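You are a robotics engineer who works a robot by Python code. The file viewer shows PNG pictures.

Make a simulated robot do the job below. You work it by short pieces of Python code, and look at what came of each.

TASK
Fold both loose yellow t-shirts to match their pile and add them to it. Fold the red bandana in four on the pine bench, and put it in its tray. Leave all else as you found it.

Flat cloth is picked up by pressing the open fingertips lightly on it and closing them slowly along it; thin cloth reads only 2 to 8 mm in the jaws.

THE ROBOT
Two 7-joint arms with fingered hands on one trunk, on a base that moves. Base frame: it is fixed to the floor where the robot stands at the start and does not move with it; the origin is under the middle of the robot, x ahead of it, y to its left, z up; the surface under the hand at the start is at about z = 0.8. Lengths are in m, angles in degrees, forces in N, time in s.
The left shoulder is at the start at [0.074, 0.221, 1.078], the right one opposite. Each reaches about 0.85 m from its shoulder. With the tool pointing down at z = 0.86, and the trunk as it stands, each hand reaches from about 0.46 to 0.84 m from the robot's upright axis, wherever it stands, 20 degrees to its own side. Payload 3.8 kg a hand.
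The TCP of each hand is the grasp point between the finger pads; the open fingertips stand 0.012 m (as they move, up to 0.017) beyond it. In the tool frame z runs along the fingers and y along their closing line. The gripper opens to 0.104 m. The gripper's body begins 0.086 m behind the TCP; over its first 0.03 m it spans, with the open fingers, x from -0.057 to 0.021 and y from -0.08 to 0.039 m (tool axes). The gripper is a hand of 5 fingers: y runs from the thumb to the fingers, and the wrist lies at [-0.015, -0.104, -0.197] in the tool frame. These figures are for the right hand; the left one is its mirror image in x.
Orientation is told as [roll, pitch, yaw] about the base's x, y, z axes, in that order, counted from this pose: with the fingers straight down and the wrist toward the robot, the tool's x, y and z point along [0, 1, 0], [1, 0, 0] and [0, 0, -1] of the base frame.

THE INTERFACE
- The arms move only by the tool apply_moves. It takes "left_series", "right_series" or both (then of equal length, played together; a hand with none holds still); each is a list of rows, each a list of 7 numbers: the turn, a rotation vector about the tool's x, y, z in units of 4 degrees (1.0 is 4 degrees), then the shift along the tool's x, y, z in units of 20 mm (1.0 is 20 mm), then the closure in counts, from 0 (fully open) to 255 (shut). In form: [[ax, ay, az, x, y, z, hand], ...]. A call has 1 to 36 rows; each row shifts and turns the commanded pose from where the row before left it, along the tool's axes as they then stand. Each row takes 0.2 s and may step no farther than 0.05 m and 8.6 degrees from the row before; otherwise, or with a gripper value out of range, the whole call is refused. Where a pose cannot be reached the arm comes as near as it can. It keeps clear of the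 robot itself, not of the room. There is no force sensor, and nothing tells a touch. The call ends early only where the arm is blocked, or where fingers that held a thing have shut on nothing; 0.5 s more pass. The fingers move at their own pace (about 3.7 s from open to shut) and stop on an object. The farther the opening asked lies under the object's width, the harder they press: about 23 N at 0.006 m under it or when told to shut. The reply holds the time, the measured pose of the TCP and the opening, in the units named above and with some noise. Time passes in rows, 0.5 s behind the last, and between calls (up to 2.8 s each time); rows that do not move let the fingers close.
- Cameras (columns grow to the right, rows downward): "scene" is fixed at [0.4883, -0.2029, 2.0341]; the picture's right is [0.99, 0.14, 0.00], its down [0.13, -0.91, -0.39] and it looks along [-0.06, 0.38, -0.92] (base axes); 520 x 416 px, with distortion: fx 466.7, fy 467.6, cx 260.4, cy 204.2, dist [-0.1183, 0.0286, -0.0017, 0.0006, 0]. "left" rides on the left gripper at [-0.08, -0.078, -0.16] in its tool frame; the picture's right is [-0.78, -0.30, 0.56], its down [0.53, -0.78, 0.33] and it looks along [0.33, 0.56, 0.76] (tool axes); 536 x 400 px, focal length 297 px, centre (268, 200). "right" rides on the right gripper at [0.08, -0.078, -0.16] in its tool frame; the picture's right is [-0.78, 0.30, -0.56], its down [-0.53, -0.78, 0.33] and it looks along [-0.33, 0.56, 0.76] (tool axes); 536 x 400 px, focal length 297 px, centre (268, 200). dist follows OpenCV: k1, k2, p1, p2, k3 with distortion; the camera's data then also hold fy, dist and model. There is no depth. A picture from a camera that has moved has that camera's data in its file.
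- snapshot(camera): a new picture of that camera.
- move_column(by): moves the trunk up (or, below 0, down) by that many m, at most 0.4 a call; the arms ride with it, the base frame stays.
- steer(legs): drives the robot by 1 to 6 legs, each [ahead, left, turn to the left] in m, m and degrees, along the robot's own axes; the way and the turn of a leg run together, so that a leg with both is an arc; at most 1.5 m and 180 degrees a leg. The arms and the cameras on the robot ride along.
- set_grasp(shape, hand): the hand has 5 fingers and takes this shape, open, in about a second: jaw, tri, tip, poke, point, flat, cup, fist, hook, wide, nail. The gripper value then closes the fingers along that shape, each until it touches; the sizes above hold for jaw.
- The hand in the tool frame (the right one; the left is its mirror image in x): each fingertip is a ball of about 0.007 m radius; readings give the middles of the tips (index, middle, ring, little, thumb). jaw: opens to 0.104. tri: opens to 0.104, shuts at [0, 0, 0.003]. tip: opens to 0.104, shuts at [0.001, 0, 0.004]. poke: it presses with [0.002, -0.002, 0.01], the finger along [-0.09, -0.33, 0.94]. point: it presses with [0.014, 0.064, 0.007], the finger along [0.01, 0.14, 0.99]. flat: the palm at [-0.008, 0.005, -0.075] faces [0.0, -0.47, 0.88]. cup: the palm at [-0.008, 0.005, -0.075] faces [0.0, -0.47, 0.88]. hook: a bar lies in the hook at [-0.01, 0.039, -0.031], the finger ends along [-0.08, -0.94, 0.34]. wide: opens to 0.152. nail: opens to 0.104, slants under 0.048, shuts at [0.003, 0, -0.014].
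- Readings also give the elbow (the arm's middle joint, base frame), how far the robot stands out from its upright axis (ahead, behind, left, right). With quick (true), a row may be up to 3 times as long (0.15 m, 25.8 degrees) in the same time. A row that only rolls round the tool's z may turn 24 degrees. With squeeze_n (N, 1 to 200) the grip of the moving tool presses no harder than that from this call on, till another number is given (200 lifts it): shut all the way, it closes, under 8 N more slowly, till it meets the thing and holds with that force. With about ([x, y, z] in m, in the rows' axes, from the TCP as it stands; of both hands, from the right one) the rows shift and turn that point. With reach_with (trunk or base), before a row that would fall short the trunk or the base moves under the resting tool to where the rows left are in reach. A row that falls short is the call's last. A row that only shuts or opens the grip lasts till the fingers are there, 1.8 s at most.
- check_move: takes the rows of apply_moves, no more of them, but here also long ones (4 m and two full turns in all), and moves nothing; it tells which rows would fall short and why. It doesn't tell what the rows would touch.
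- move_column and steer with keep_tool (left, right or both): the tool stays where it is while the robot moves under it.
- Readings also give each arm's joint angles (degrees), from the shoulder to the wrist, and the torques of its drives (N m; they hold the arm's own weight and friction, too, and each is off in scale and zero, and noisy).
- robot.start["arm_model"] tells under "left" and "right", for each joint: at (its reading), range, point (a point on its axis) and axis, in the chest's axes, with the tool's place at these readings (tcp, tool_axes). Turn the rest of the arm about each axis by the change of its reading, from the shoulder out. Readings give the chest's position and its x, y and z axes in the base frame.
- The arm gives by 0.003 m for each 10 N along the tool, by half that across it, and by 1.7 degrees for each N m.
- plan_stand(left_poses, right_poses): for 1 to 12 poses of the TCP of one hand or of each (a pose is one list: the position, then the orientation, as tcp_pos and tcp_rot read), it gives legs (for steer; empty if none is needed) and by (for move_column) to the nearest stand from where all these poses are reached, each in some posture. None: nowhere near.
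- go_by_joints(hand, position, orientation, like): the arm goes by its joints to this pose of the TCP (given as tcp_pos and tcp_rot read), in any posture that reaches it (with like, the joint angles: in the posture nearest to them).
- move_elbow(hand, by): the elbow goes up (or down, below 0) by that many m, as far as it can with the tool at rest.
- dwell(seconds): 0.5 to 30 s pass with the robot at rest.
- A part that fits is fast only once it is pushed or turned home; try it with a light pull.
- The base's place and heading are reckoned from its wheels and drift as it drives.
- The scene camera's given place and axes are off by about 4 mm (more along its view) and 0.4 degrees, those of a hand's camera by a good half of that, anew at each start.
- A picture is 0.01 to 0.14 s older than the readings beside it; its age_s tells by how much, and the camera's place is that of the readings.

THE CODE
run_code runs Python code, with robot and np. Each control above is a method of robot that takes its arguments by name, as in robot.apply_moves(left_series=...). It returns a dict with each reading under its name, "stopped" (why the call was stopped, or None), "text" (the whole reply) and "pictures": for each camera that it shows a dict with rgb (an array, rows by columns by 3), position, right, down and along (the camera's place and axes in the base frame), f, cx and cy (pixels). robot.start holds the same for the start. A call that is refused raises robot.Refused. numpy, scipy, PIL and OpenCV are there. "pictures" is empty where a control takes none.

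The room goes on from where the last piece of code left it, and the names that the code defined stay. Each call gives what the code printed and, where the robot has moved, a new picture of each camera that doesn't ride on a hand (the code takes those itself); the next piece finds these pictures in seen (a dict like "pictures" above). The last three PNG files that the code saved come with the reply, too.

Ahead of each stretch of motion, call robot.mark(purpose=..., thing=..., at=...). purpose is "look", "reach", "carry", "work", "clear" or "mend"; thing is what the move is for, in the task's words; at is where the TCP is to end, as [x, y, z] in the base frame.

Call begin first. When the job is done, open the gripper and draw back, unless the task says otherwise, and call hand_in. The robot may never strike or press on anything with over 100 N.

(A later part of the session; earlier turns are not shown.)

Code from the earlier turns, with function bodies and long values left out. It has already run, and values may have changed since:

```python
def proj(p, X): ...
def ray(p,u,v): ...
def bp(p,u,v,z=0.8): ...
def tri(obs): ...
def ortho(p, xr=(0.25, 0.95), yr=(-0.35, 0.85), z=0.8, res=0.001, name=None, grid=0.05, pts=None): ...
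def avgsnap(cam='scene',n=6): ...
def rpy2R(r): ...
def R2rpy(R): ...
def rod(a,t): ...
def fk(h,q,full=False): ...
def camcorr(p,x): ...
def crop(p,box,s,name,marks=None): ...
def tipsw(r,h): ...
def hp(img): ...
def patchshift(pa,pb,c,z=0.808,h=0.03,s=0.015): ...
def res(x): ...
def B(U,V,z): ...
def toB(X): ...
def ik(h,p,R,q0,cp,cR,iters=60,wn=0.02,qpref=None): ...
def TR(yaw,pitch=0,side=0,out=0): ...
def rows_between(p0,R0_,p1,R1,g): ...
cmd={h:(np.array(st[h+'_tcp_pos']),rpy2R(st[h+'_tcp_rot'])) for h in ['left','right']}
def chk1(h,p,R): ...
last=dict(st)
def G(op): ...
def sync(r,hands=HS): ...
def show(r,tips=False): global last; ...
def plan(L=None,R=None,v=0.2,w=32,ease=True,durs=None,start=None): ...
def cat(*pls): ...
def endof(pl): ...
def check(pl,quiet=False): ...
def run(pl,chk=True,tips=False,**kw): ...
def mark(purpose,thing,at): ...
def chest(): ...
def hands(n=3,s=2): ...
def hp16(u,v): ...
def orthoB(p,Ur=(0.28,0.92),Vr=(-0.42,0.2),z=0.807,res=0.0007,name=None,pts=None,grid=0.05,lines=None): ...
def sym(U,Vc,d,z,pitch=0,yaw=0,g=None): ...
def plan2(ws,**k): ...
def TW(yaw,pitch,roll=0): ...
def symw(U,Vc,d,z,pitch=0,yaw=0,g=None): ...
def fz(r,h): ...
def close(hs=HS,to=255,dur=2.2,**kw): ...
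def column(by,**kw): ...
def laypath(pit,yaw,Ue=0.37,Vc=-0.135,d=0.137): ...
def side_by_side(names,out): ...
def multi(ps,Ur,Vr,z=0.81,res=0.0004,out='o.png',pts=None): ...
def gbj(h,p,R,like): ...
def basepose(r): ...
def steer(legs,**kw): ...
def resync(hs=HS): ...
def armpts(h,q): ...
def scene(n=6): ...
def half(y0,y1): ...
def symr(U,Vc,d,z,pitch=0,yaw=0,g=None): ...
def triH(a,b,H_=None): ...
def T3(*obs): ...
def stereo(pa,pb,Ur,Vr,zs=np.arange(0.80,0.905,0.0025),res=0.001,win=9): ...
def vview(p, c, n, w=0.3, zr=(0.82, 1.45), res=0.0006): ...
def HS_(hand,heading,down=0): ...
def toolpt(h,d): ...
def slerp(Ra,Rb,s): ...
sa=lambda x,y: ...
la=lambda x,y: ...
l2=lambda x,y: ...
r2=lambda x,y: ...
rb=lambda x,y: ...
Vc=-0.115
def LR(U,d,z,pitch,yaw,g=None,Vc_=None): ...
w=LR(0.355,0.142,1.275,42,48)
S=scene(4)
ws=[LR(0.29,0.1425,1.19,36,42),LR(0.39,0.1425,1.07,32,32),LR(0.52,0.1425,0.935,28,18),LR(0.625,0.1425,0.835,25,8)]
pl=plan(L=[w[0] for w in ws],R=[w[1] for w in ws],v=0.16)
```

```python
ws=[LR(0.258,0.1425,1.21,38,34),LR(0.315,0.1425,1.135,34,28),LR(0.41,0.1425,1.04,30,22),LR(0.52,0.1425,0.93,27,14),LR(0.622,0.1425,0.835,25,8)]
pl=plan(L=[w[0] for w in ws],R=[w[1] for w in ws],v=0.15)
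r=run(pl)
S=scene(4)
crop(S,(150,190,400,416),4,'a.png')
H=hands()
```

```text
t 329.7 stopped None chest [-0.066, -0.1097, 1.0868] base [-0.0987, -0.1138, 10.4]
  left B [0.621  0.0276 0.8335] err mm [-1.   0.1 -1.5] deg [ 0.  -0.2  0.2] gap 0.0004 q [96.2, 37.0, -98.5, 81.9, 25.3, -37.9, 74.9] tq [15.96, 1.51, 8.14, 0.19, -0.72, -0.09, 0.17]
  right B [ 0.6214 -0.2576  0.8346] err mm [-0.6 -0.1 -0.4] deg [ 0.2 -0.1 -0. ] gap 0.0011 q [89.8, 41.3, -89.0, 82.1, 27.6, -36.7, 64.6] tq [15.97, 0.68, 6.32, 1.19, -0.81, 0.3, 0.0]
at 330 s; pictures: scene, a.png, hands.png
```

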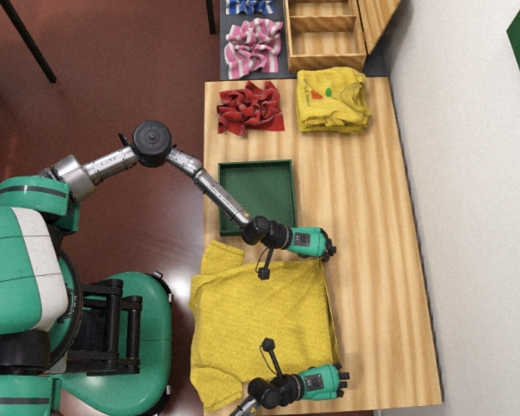

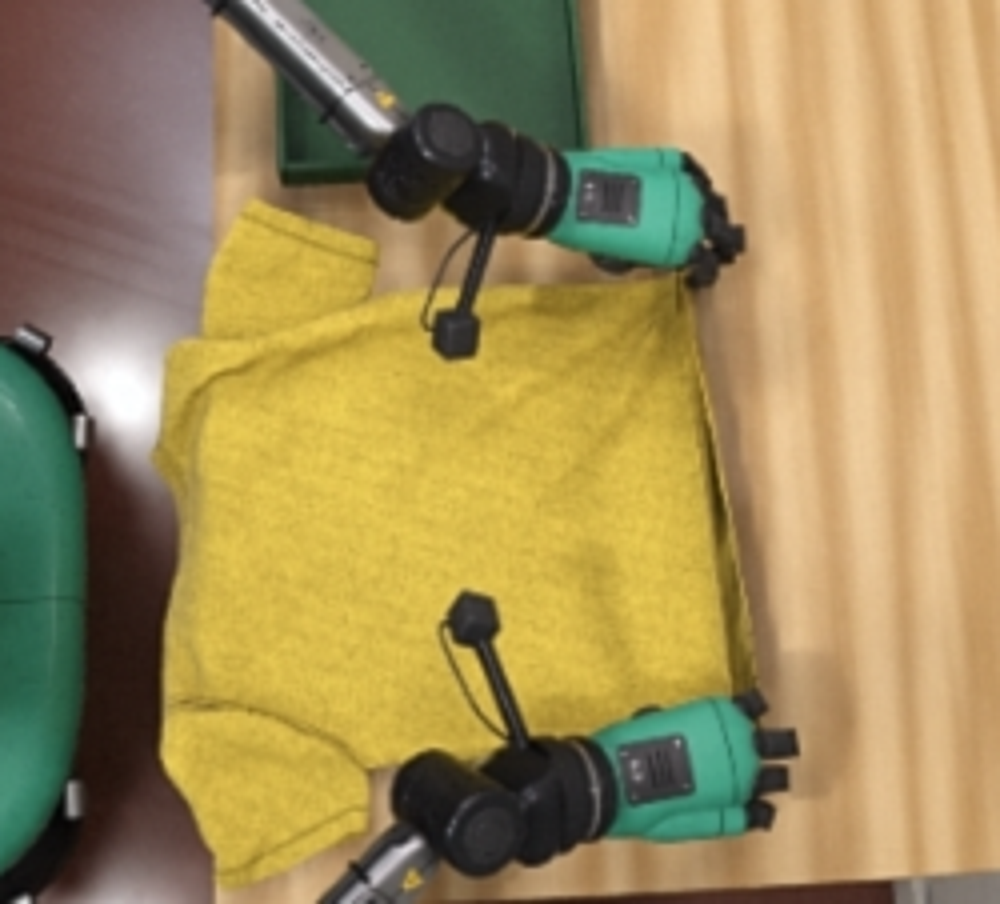

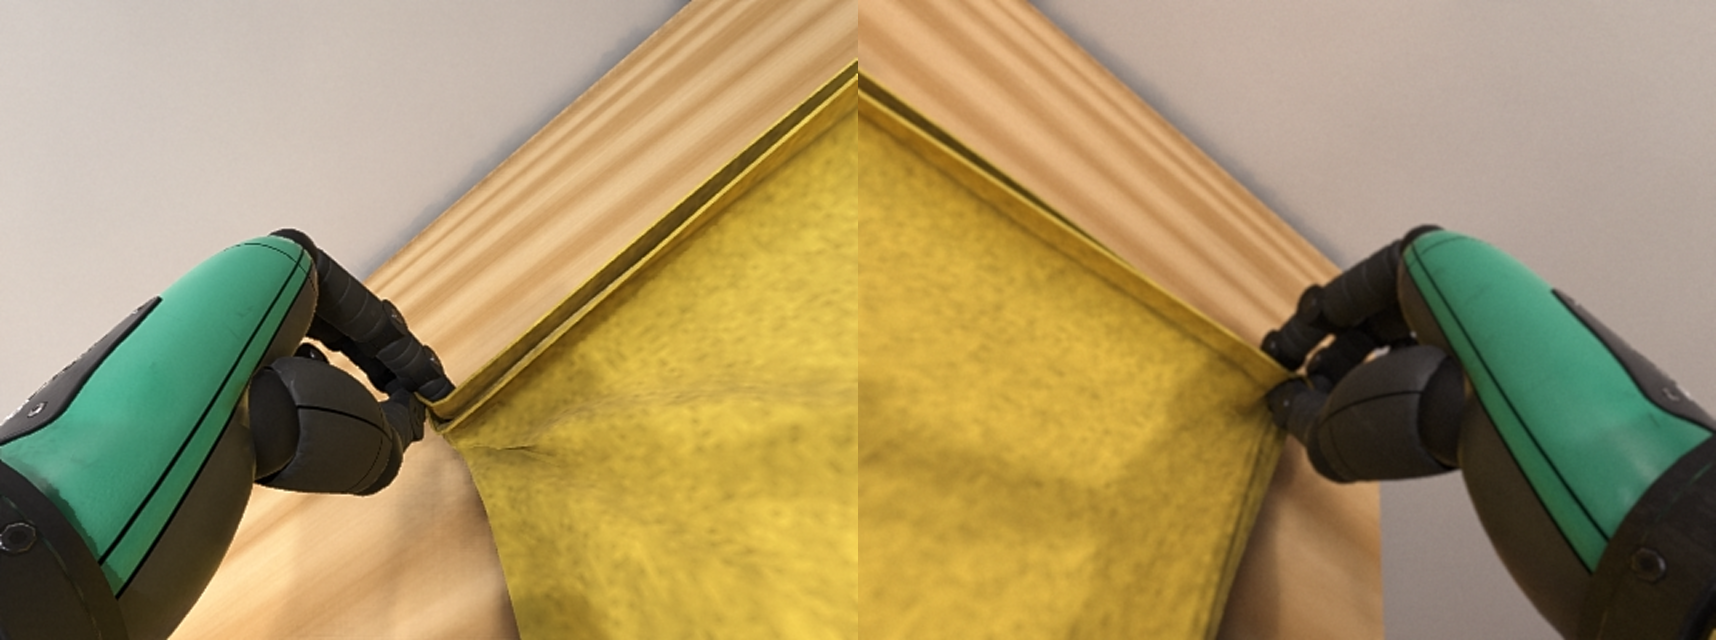

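```python
r=steer([[0.125,0,0]]); resync()
S=scene(8)
orthoB(S,(0.26,0.84),(-0.40,0.18),z=0.807,res=0.0006,name='a.png')
H=hands()
```

```text
t 332.1 stopped None chest [0.0588, -0.0872, 1.0868] base [0.027, -0.0909, 10.3]
  left B [0.7485 0.0243 0.8333] err mm [-1.5 -1.  -1.7] deg [ 0.  -0.3  0.3] gap 0.0004 q [96.2, 36.9, -98.5, 81.8, 25.3, -37.9, 74.9] tq [16.51, 0.88, 7.87, 0.06, -0.58, -0.01, 0.12]
  right B [ 0.7478 -0.2607  0.8338] err mm [-1.7 -0.9 -1.2] deg [ 0.2 -0.1 -0. ] gap 0.0011 q [89.8, 41.2, -89.0, 82.0, 27.5, -36.7, 64.6] tq [16.48, 0.92, 6.19, 1.67, -0.69, 0.28, -0.03]
base in bench frame [ 0.0096 -0.0943  0.    ] -0.4599999999999991
resync left [-1.7 -1.8 -1. ] vs measured [-0.2 -0.9  0.7]
resync right [-1.9 -0.3 -0.4] vs measured [-0.2  0.6  0.8]
at 332 s; pictures: scene, a.png, hands.png
```

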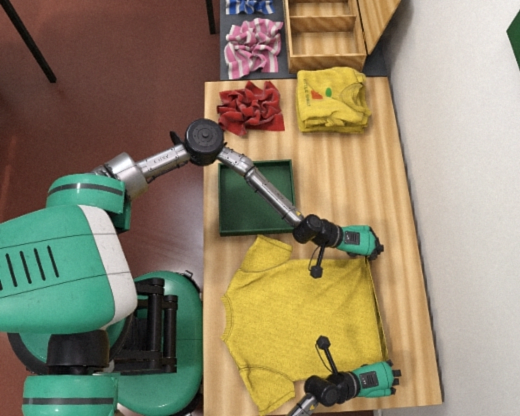

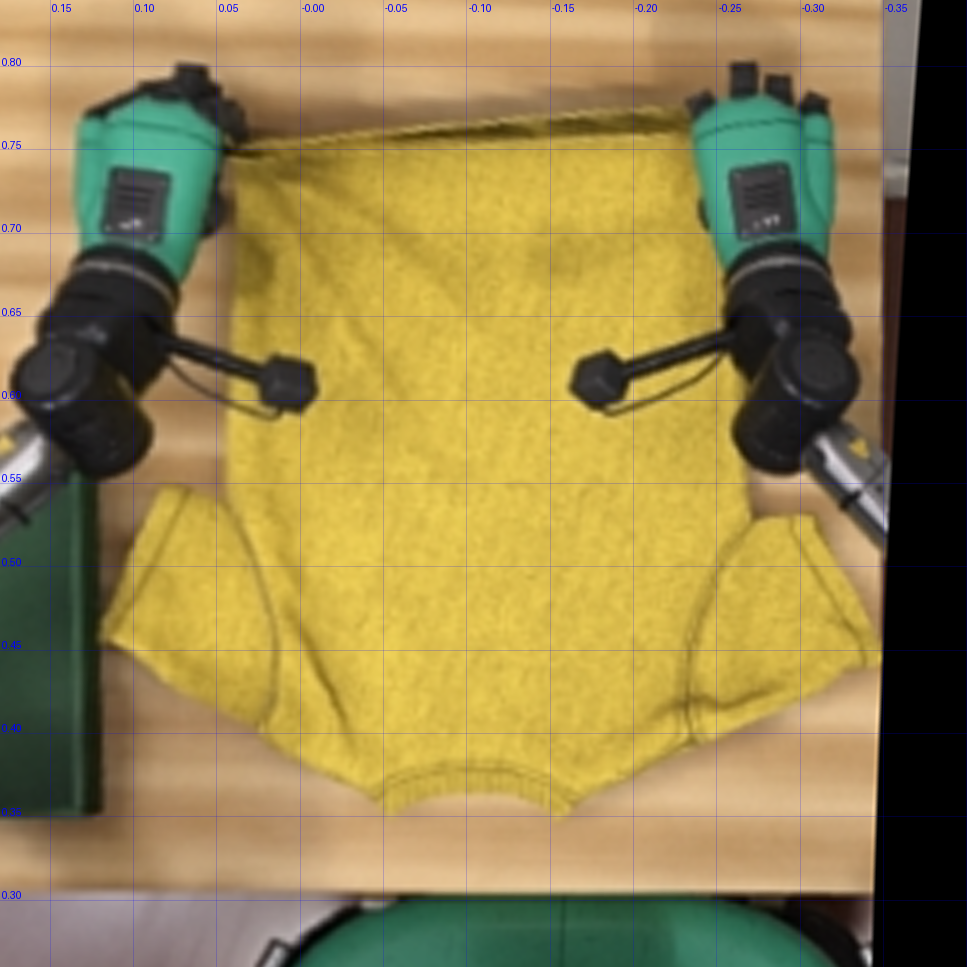

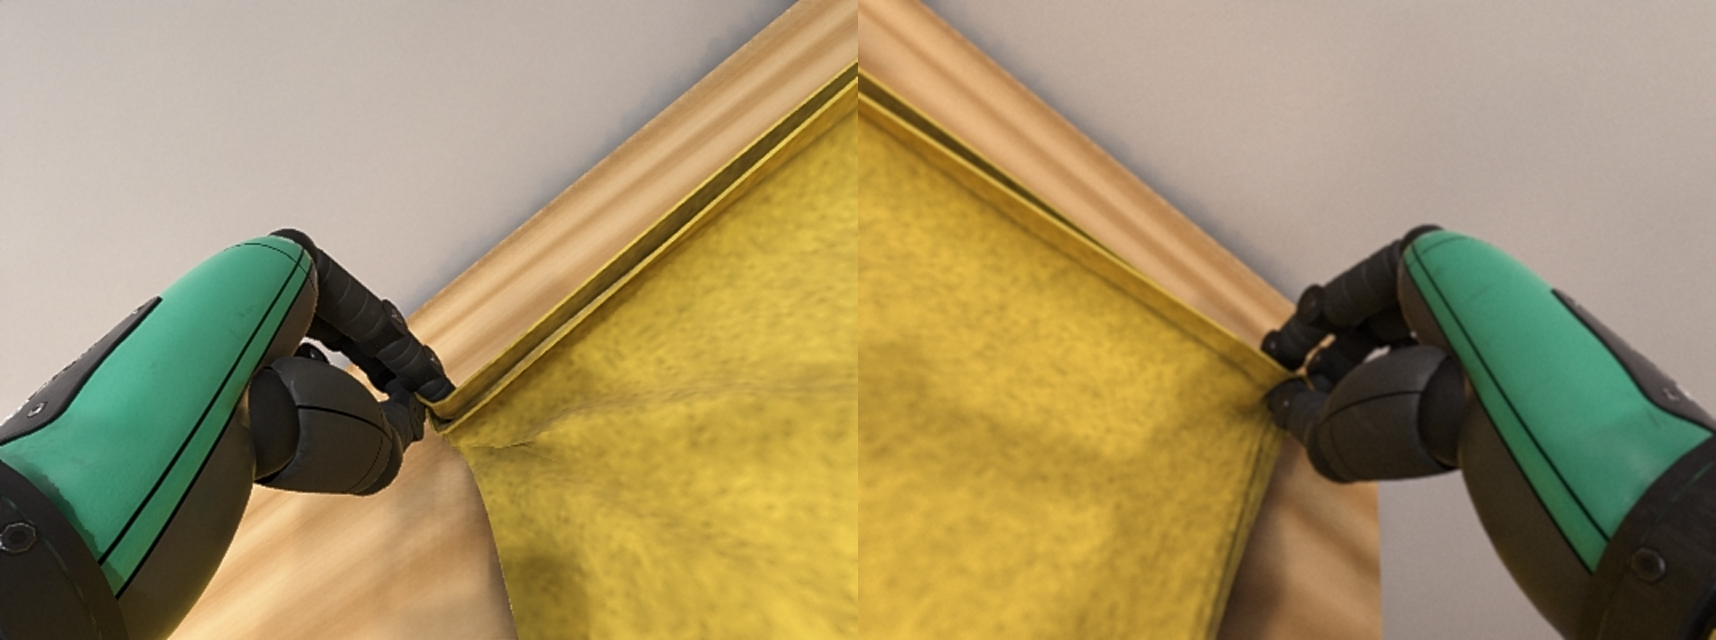

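```python
pR=toB(cmd['right'][0]); pL=toB(cmd['left'][0]); print(pL,pR)
p0=plan(L=[(None,None,None)],R=[((pR[0]+0.006,pR[1]-0.002,0.817),TW(8,14),None)],durs=[0.6])
p1=plan(L=[(None,None,None)],R=[((pR[0]+0.006,pR[1]-0.002,0.817),None,G(0.03))],durs=[1.0],start=endof(p0))
p2=plan(L=[(None,None,None),(None,None,None),(None,None,None)],R=[((pR[0]+0.004,pR[1]-0.004,0.865),TW(12,12),G(0.032)),((0.58,-0.14,0.90),TW(42,10),None),((0.465,0.045,0.875),TW(62,5),None)],start=endof(p1),v=0.22)
pl=cat(p0,p1,p2)
check(pl)
```

```text
[0.74825435 0.02340279 0.83396727] [ 0.74761873 -0.26010211  0.83460484]
check 30 rows: every row is in reach
at 332 s; pictures: scene
```

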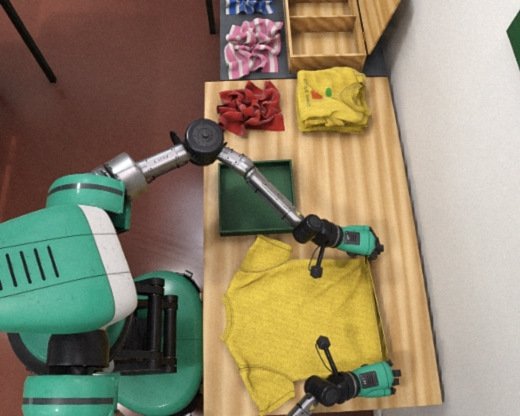

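```python
mark('reach','left sleeve of the second yellow t-shirt',(0.475,0.066,0.811))
r=run(pl)
S=scene(8); Rh=avgsnap('right',4); Lh=avgsnap('left',4)
multi([S,Rh],(0.33,0.62),(-0.08,0.2),z=0.807,res=0.0004,out='a.png')
orthoB(S,(0.26,0.84),(-0.40,0.18),z=0.807,res=0.0006,name='b.png')
for h in ('left','right'): print(armpts(h,last[h+'_joint angles']))
```

```text
t 338.8 stopped None chest [0.0585, -0.0872, 1.0859] base [0.027, -0.0909, 10.3]
  left B [0.7476 0.0244 0.8338] err mm [-0.7  1.  -0.2] deg [-0.1 -0.3  0.3] gap 0.0004 q [96.4, 37.0, -98.5, 82.0, 25.4, -38.0, 74.8] tq [16.11, 0.4, 7.86, 0.27, -0.6, 0.22, 0.17]
  right B [0.4645 0.0447 0.8755] err mm [-0.5 -0.3  0.5] deg [ 0.2  0.2 -0. ] gap 0.0317 q [102.0, 20.2, -91.3, 105.3, 69.5, -50.6, 29.9] tq [13.57, -0.11, 6.6, 1.54, -0.48, 0.87, 0.04]
[[0.081 0.124 1.077]
 [0.331 0.275 1.045]
 [0.573 0.065 0.969]]
[[ 0.078 -0.318  1.077]
 [ 0.362 -0.393  1.072]
 [ 0.422 -0.069  1.064]]
at 339 s; pictures: scene, a.png, b.png
```

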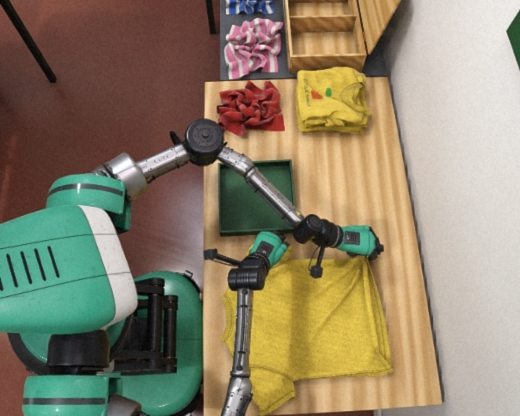

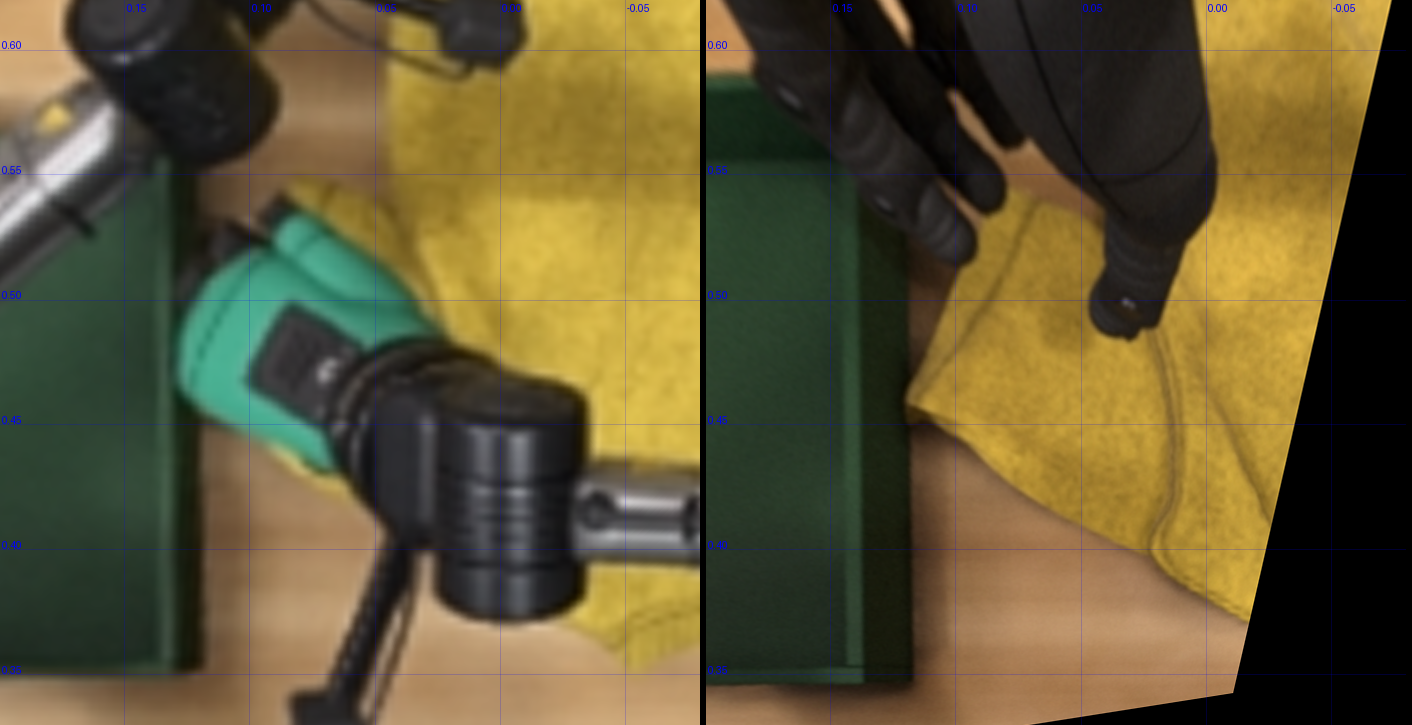

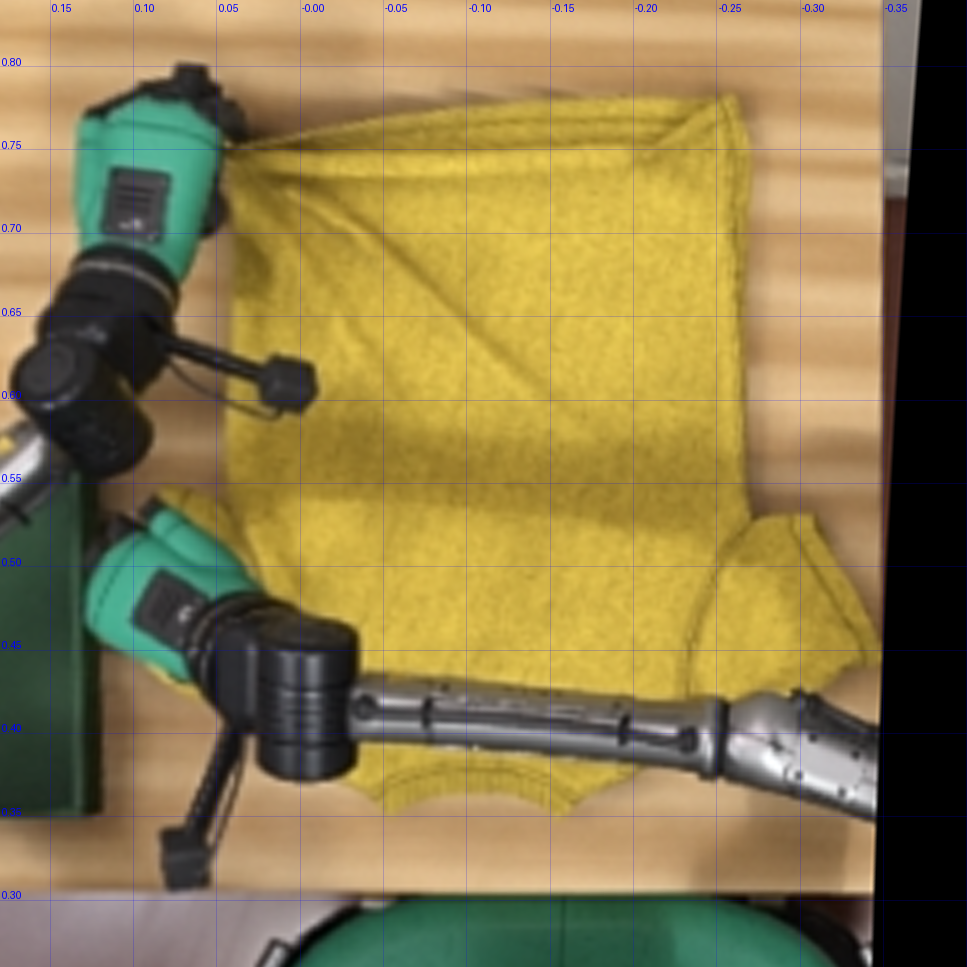

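```python
crop(Lh,(240,0,536,330),3,'a.png')
multi([S,Lh],(0.66,0.82),(-0.29,0.07),z=0.81,res=0.0004,out='b.png')
```

```text
at 339 s; pictures: a.png, b.png
```

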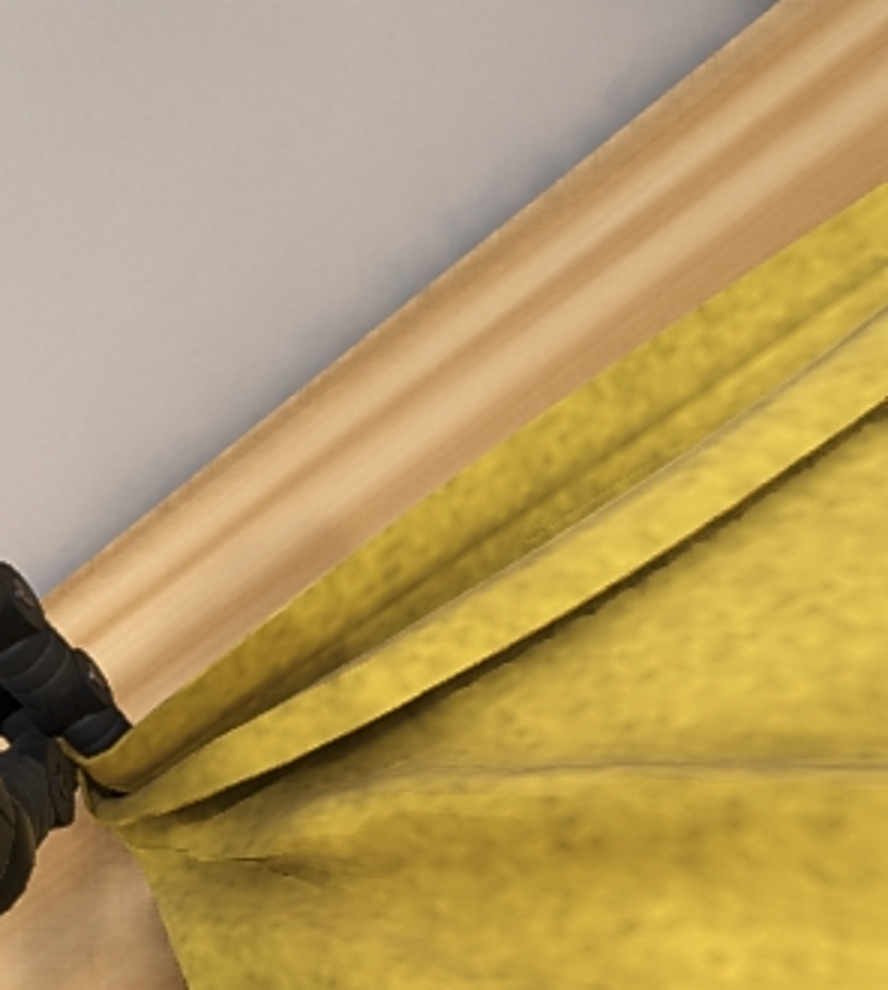

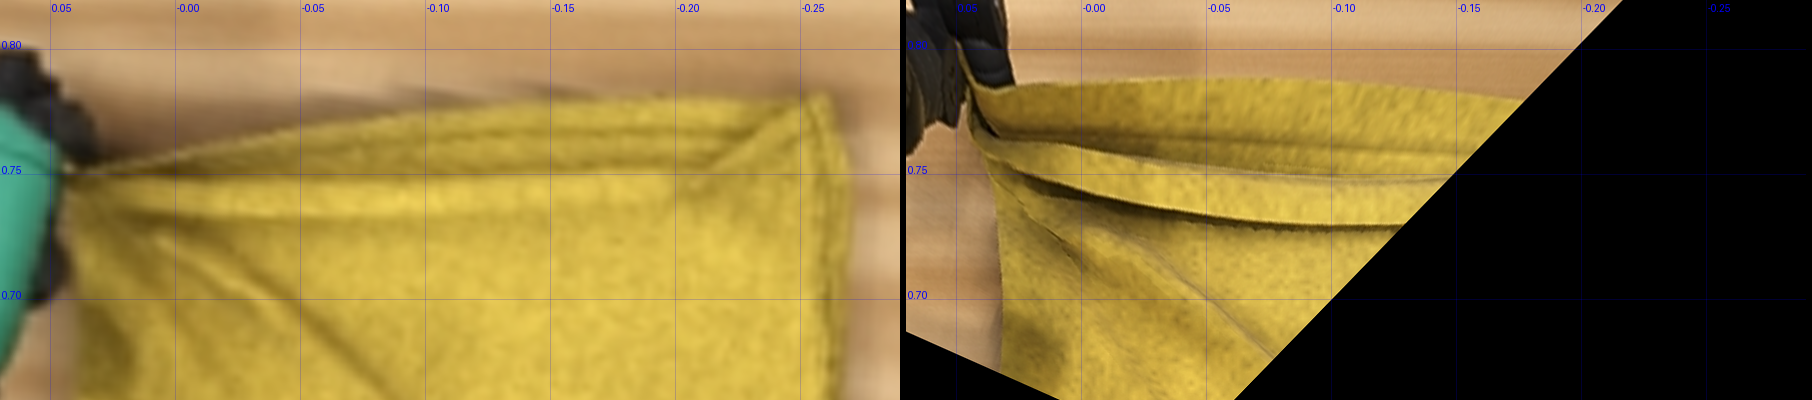

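```python
def toolpl(u,v,xpl):
    c=np.array([0.08,-0.078,-0.16]); rt=np.array([-0.78,0.30,-0.56]); dn=np.array([-0.53,-0.78,0.33]); al=np.array([-0.33,0.56,0.76])
    d=al+rt*(u-268)/297+dn*(v-200)/297
    t=(xpl-c[0])/d[0]; return c+t*d
for n,(x,y),xp in [('tip centre',(662,280),0.006),('DIP hub',(692,190),0.014),('PIP hub',(775,97),0.015)]:
    print(n,np.round(toolpl(100+x/4,150+y/4,xp),4))
crop(Rh,(100,130,400,380),4,'a.png')
```

```text
tip centre [0.006  0.026  0.0022]
DIP hub [ 0.014   0.0334 -0.0143]
PIP hub [ 0.015   0.0428 -0.0338]
at 339 s; pictures: a.png
```

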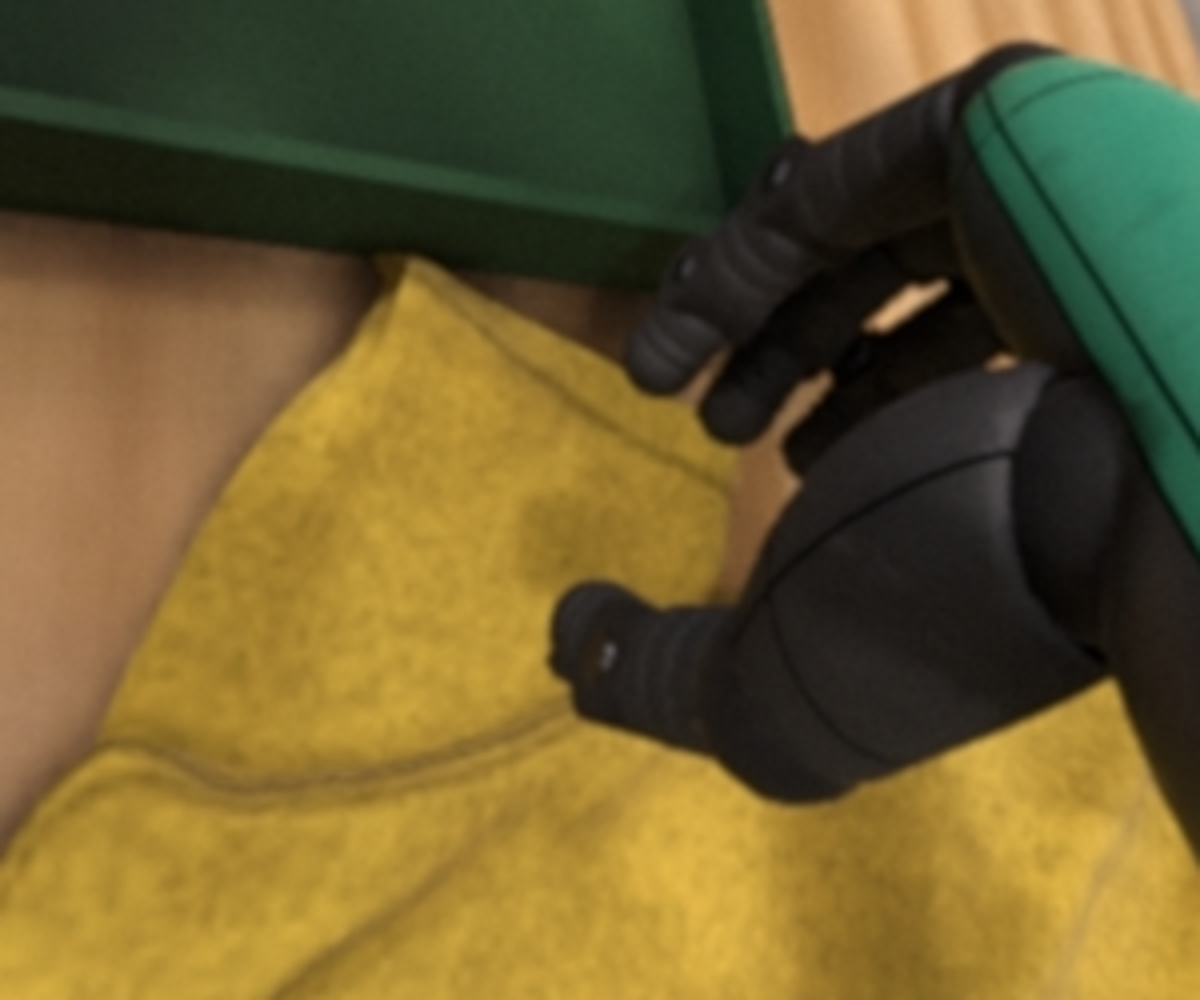

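```python
pl=plan(R=[((0.481,0.063,0.835),TW(62,5),G(0.028)),((0.482,0.066,0.8110),TW(62,4),None)],v=0.1)
r=run(pl)
R3=avgsnap('right',3)
r=close(['right'],dur=1.8)
R4=avgsnap('right',3)
crop(R3,(100,130,400,380),3,'a.png')
crop(R4,(100,130,400,380),3,'b.png')
```

```text
t 340.8 stopped None chest [0.0572, -0.0876, 1.0872] base [0.0269, -0.091, 10.3]
  left B [0.7473 0.0244 0.8345] err mm [-1.   1.   0.5] deg [-0.1 -0.3  0.3] gap 0.0004 q [96.1, 36.9, -98.5, 81.7, 25.3, -37.9, 74.9] tq [16.04, -0.19, 7.9, 0.22, -0.59, 0.2, 0.19]
  right B [0.4818 0.0653 0.8143] err mm [-0.2 -0.7  3.3] deg [-0.  0. -0.] gap 0.0284 q [96.5, 14.4, -95.6, 96.0, 65.1, -45.8, 28.1] tq [12.8, -1.14, 3.64, 0.91, -0.35, 0.17, -0.09]
t 343.8 stopped None chest [0.0579, -0.0872, 1.0871] base [0.027, -0.0909, 10.3]
  left B [0.7478 0.0245 0.8341] err mm [-0.4  1.1  0.1] deg [-0.1 -0.3  0.3] gap 0.0004 q [96.2, 36.9, -98.5, 81.7, 25.3, -37.9, 74.9] tq [16.28, 0.13, 7.94, 0.4, -0.59, 0.16, 0.16]
     tips [[-0.0025, 0.0026, 0.0033], [0.0127, 0.0093, 0.0056], [0.0279, 0.0018, 0.0], [0.0437, 0.0035, -0.0121], [0.0086, 0.0061, -0.0037]]
  right B [0.4823 0.0651 0.812 ] err mm [ 0.3 -0.9  1. ] deg [ 0.1  0.  -0. ] gap 0.0064 q [96.4, 14.4, -95.7, 96.0, 64.8, -45.7, 28.2] tq [13.7, -1.21, 5.43, 2.07, -0.21, 0.58, 0.01]
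     tips [[0.007, 0.0112, 0.0037], [-0.0109, 0.0086, 0.0025], [-0.0279, 0.0063, -0.0003], [-0.0433, 0.009, -0.0114], [0.001, -0.0005, 0.0]]
at 344 s; pictures: scene, a.png, b.png
```

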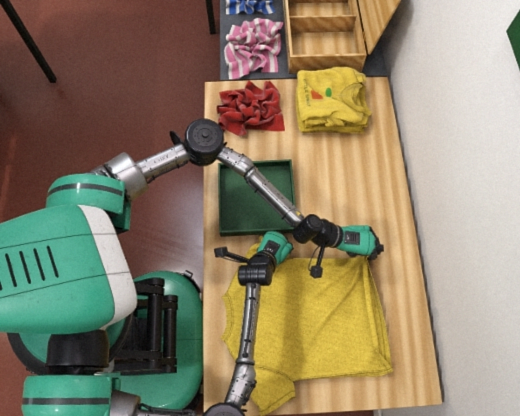

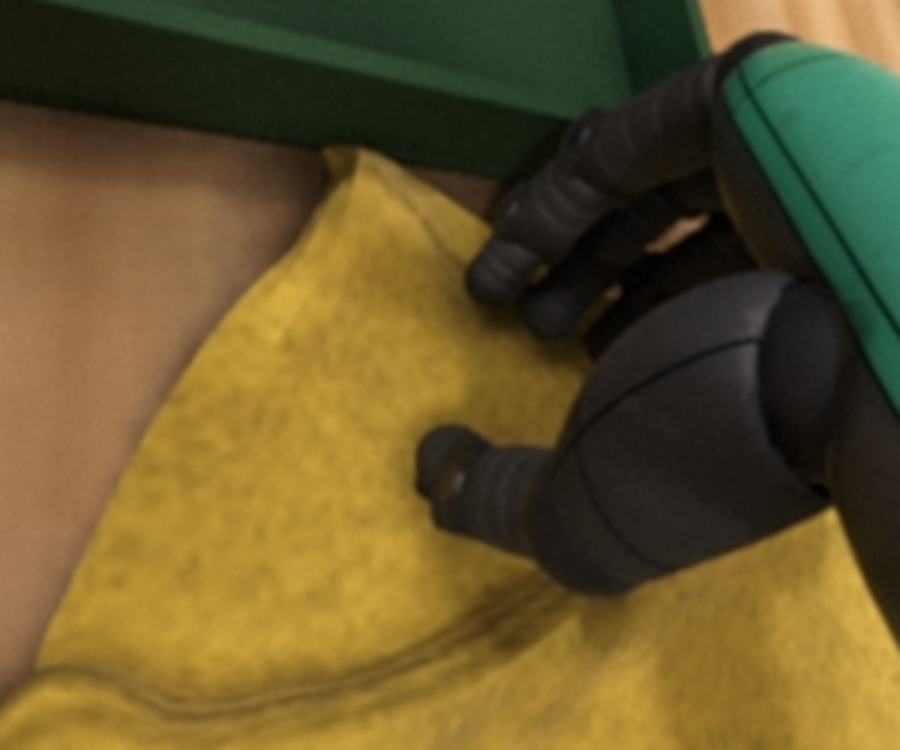

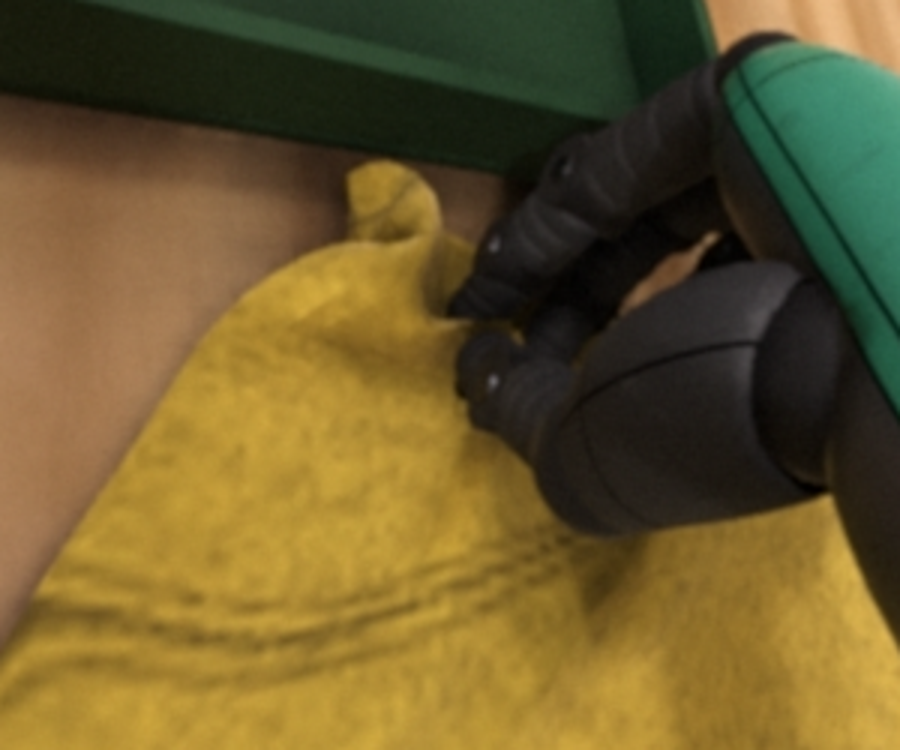

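```python
Lw=[((0.752,0.008,0.857),TW(-4,25),None),((0.756,-0.028,0.866),TW(0,26),None),((0.758,-0.06,0.853),TW(5,27),None),((0.758,-0.078,0.832),TW(8,28),None)]
Rw=[((0.482,0.038,0.862),TW(62,8),None),((0.482,-0.025,0.885),TW(62,14),None),((0.482,-0.075,0.864),TW(62,20),None),((0.482,-0.098,0.835),TW(62,24),None)]
pl=plan(L=Lw,R=Rw,v=0.1)
mark('work','second yellow t-shirt, left side fold',(0.482,-0.098,0.835))
r=run(pl)
S=scene(8); Rh=avgsnap('right',3); Lh=avgsnap('left',3)
orthoB(S,(0.30,0.84),(-0.38,0.14),z=0.812,res=0.0006,name='a.png')
H=hands()
```

```text
t 347.0 stopped None chest [0.0582, -0.0871, 1.0863] base [0.027, -0.0909, 10.3]
  left B [ 0.7573 -0.0773  0.8325] err mm [-0.7  0.7  0.5] deg [-0.2 -0.4  0.1] gap 0.0004 q [93.4, 13.7, -96.8, 68.2, 16.7, -61.2, 90.4] tq [16.83, -1.15, 6.56, 0.32, -0.91, 0.02, 0.17]
  right B [ 0.4825 -0.0985  0.8354] err mm [ 0.5 -0.5  0.4] deg [0.1 0.  0.1] gap 0.0044 q [89.8, 56.1, -94.5, 121.7, 63.9, -20.5, 13.3] tq [11.28, 0.48, 5.56, 2.71, -0.19, 1.14, 0.0]
at 347 s; pictures: scene, a.png, hands.png
```

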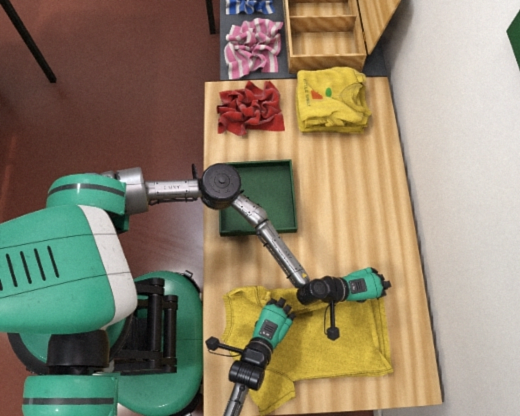

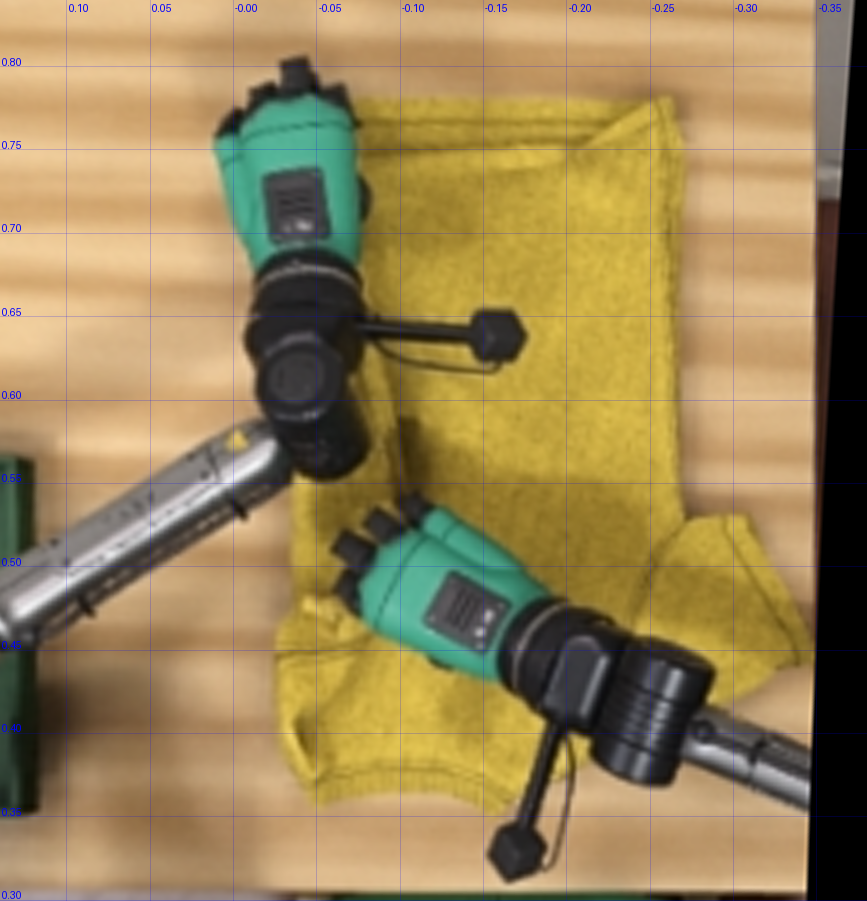

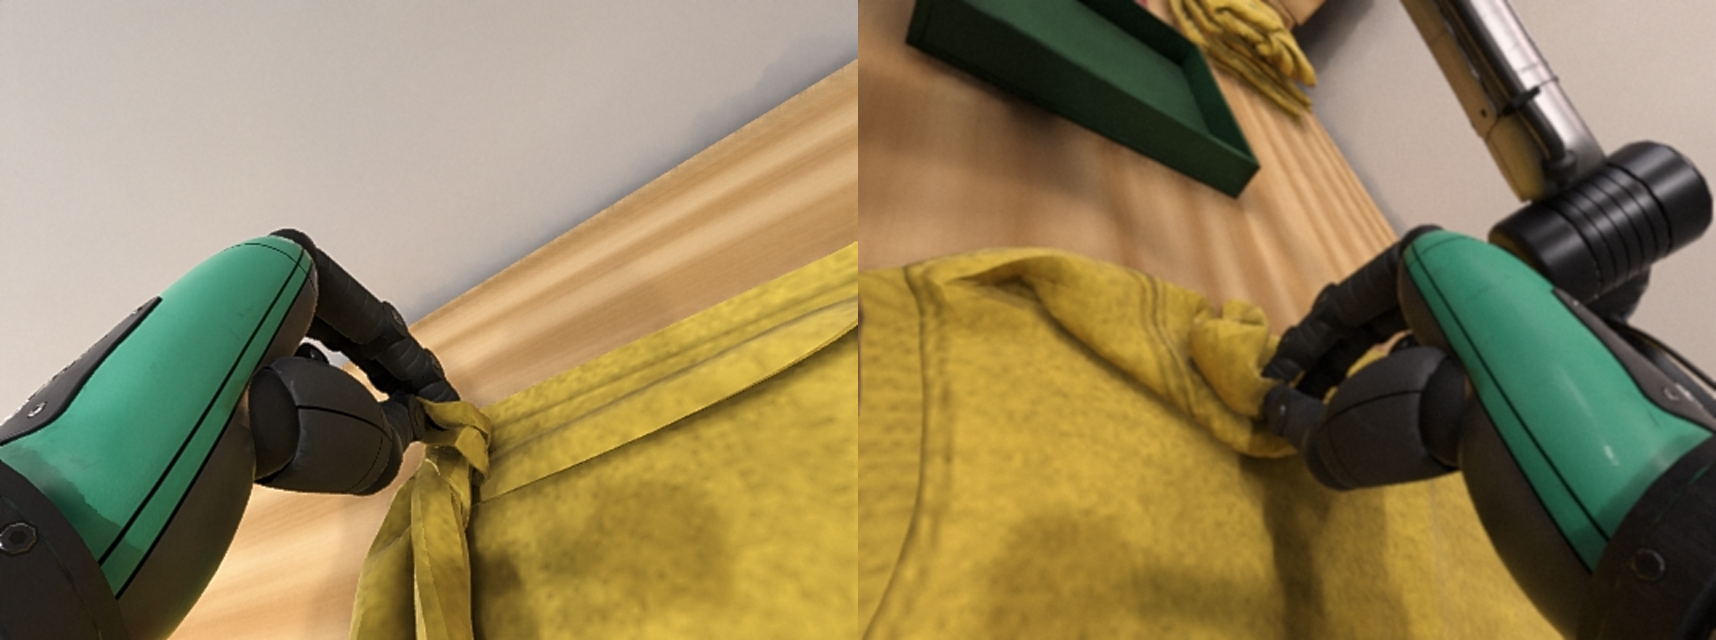

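```python
crop(Lh,(190,190,390,400),5,'a.png')
crop(Rh,(0,120,340,330),4,'b.png')
orthoB(Rh,(0.33,0.60),(-0.2,0.04),z=0.82,res=0.0003,name='c.png')
```

```text
at 347 s; pictures: a.png, b.png, c.png
```

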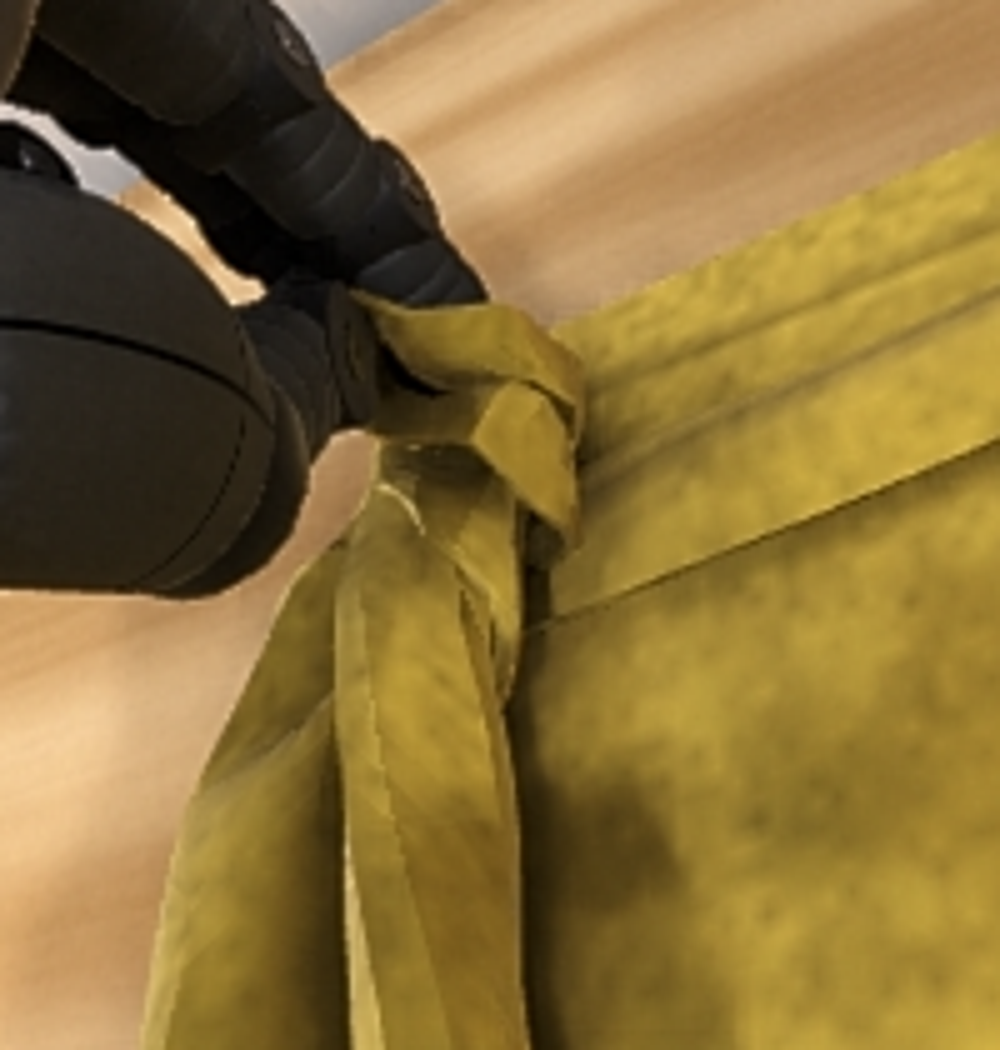

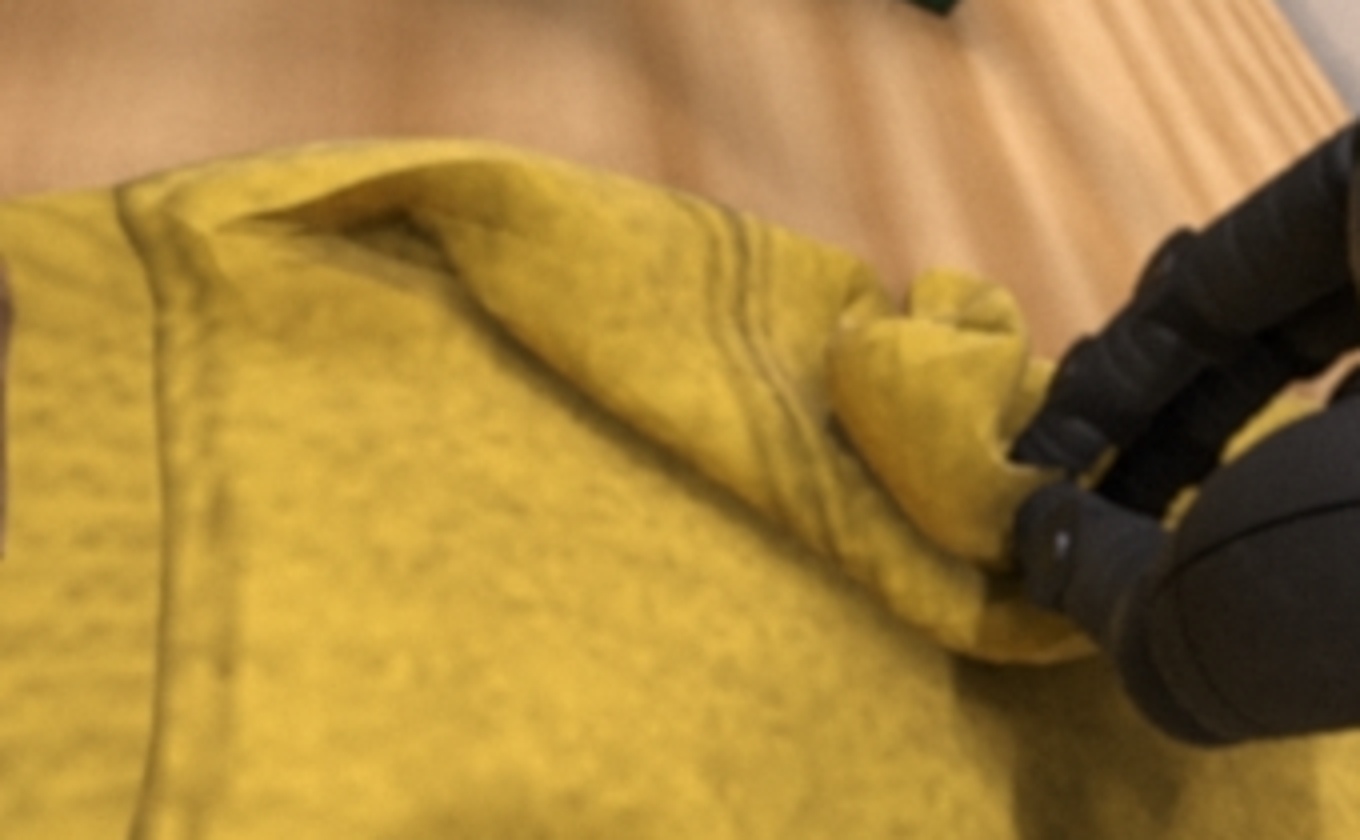

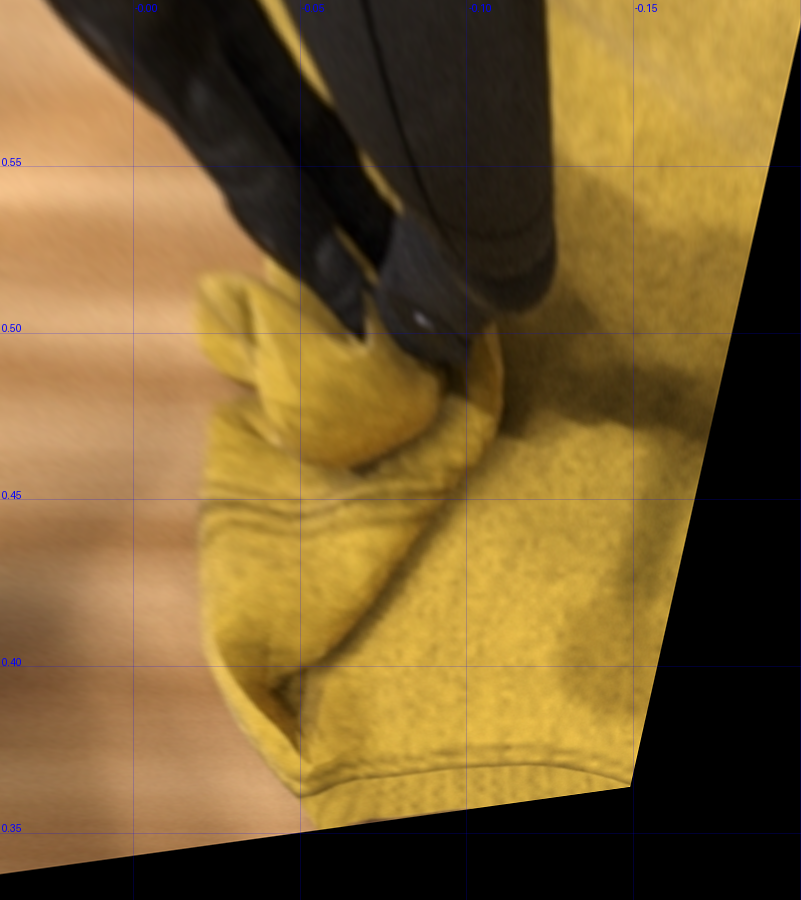

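```python
mark('mend','second yellow t-shirt, left side fold',(0.474,-0.04,0.915))
p0=plan(L=[(None,None,G(0.03))],R=[(None,None,None)],durs=[1.0])
p1=plan(L=[((0.752,-0.07,0.875),TW(5,26),G(0.032)),((0.68,0.10,0.95),TW(-20,15),None)],R=[((0.48,-0.085,0.865),TW(63,32),None),((0.472,-0.04,0.918),TW(65,42),None)],start=endof(p0),v=0.16)
r=run(cat(p0,p1))
S=scene(8); Rh=avgsnap('right',3); Lh=avgsnap('left',3)
orthoB(S,(0.30,0.84),(-0.38,0.14),z=0.812,res=0.0006,name='a.png')
H=hands()
```

```text
t 352.5 stopped None chest [0.0582, -0.0869, 1.0864] base [0.027, -0.091, 10.3]
  left B [0.6798 0.1023 0.95  ] err mm [-0.2  2.3  0. ] deg [-0.3 -0.1  0.5] gap 0.0312 q [108.1, 56.6, -91.2, 94.8, 72.6, -43.9, 26.4] tq [13.81, -1.31, 8.72, -0.03, -0.23, 0.79, 0.17]
  right B [ 0.472  -0.0404  0.9179] err mm [-0.  -0.4 -0.1] deg [0.1 0.1 0.1] gap 0.0044 q [77.5, 53.2, -78.7, 125.3, 49.8, -13.1, 23.1] tq [11.12, 0.51, 5.57, 3.45, -0.15, 1.31, 0.0]
at 353 s; pictures: scene, a.png, hands.png
```

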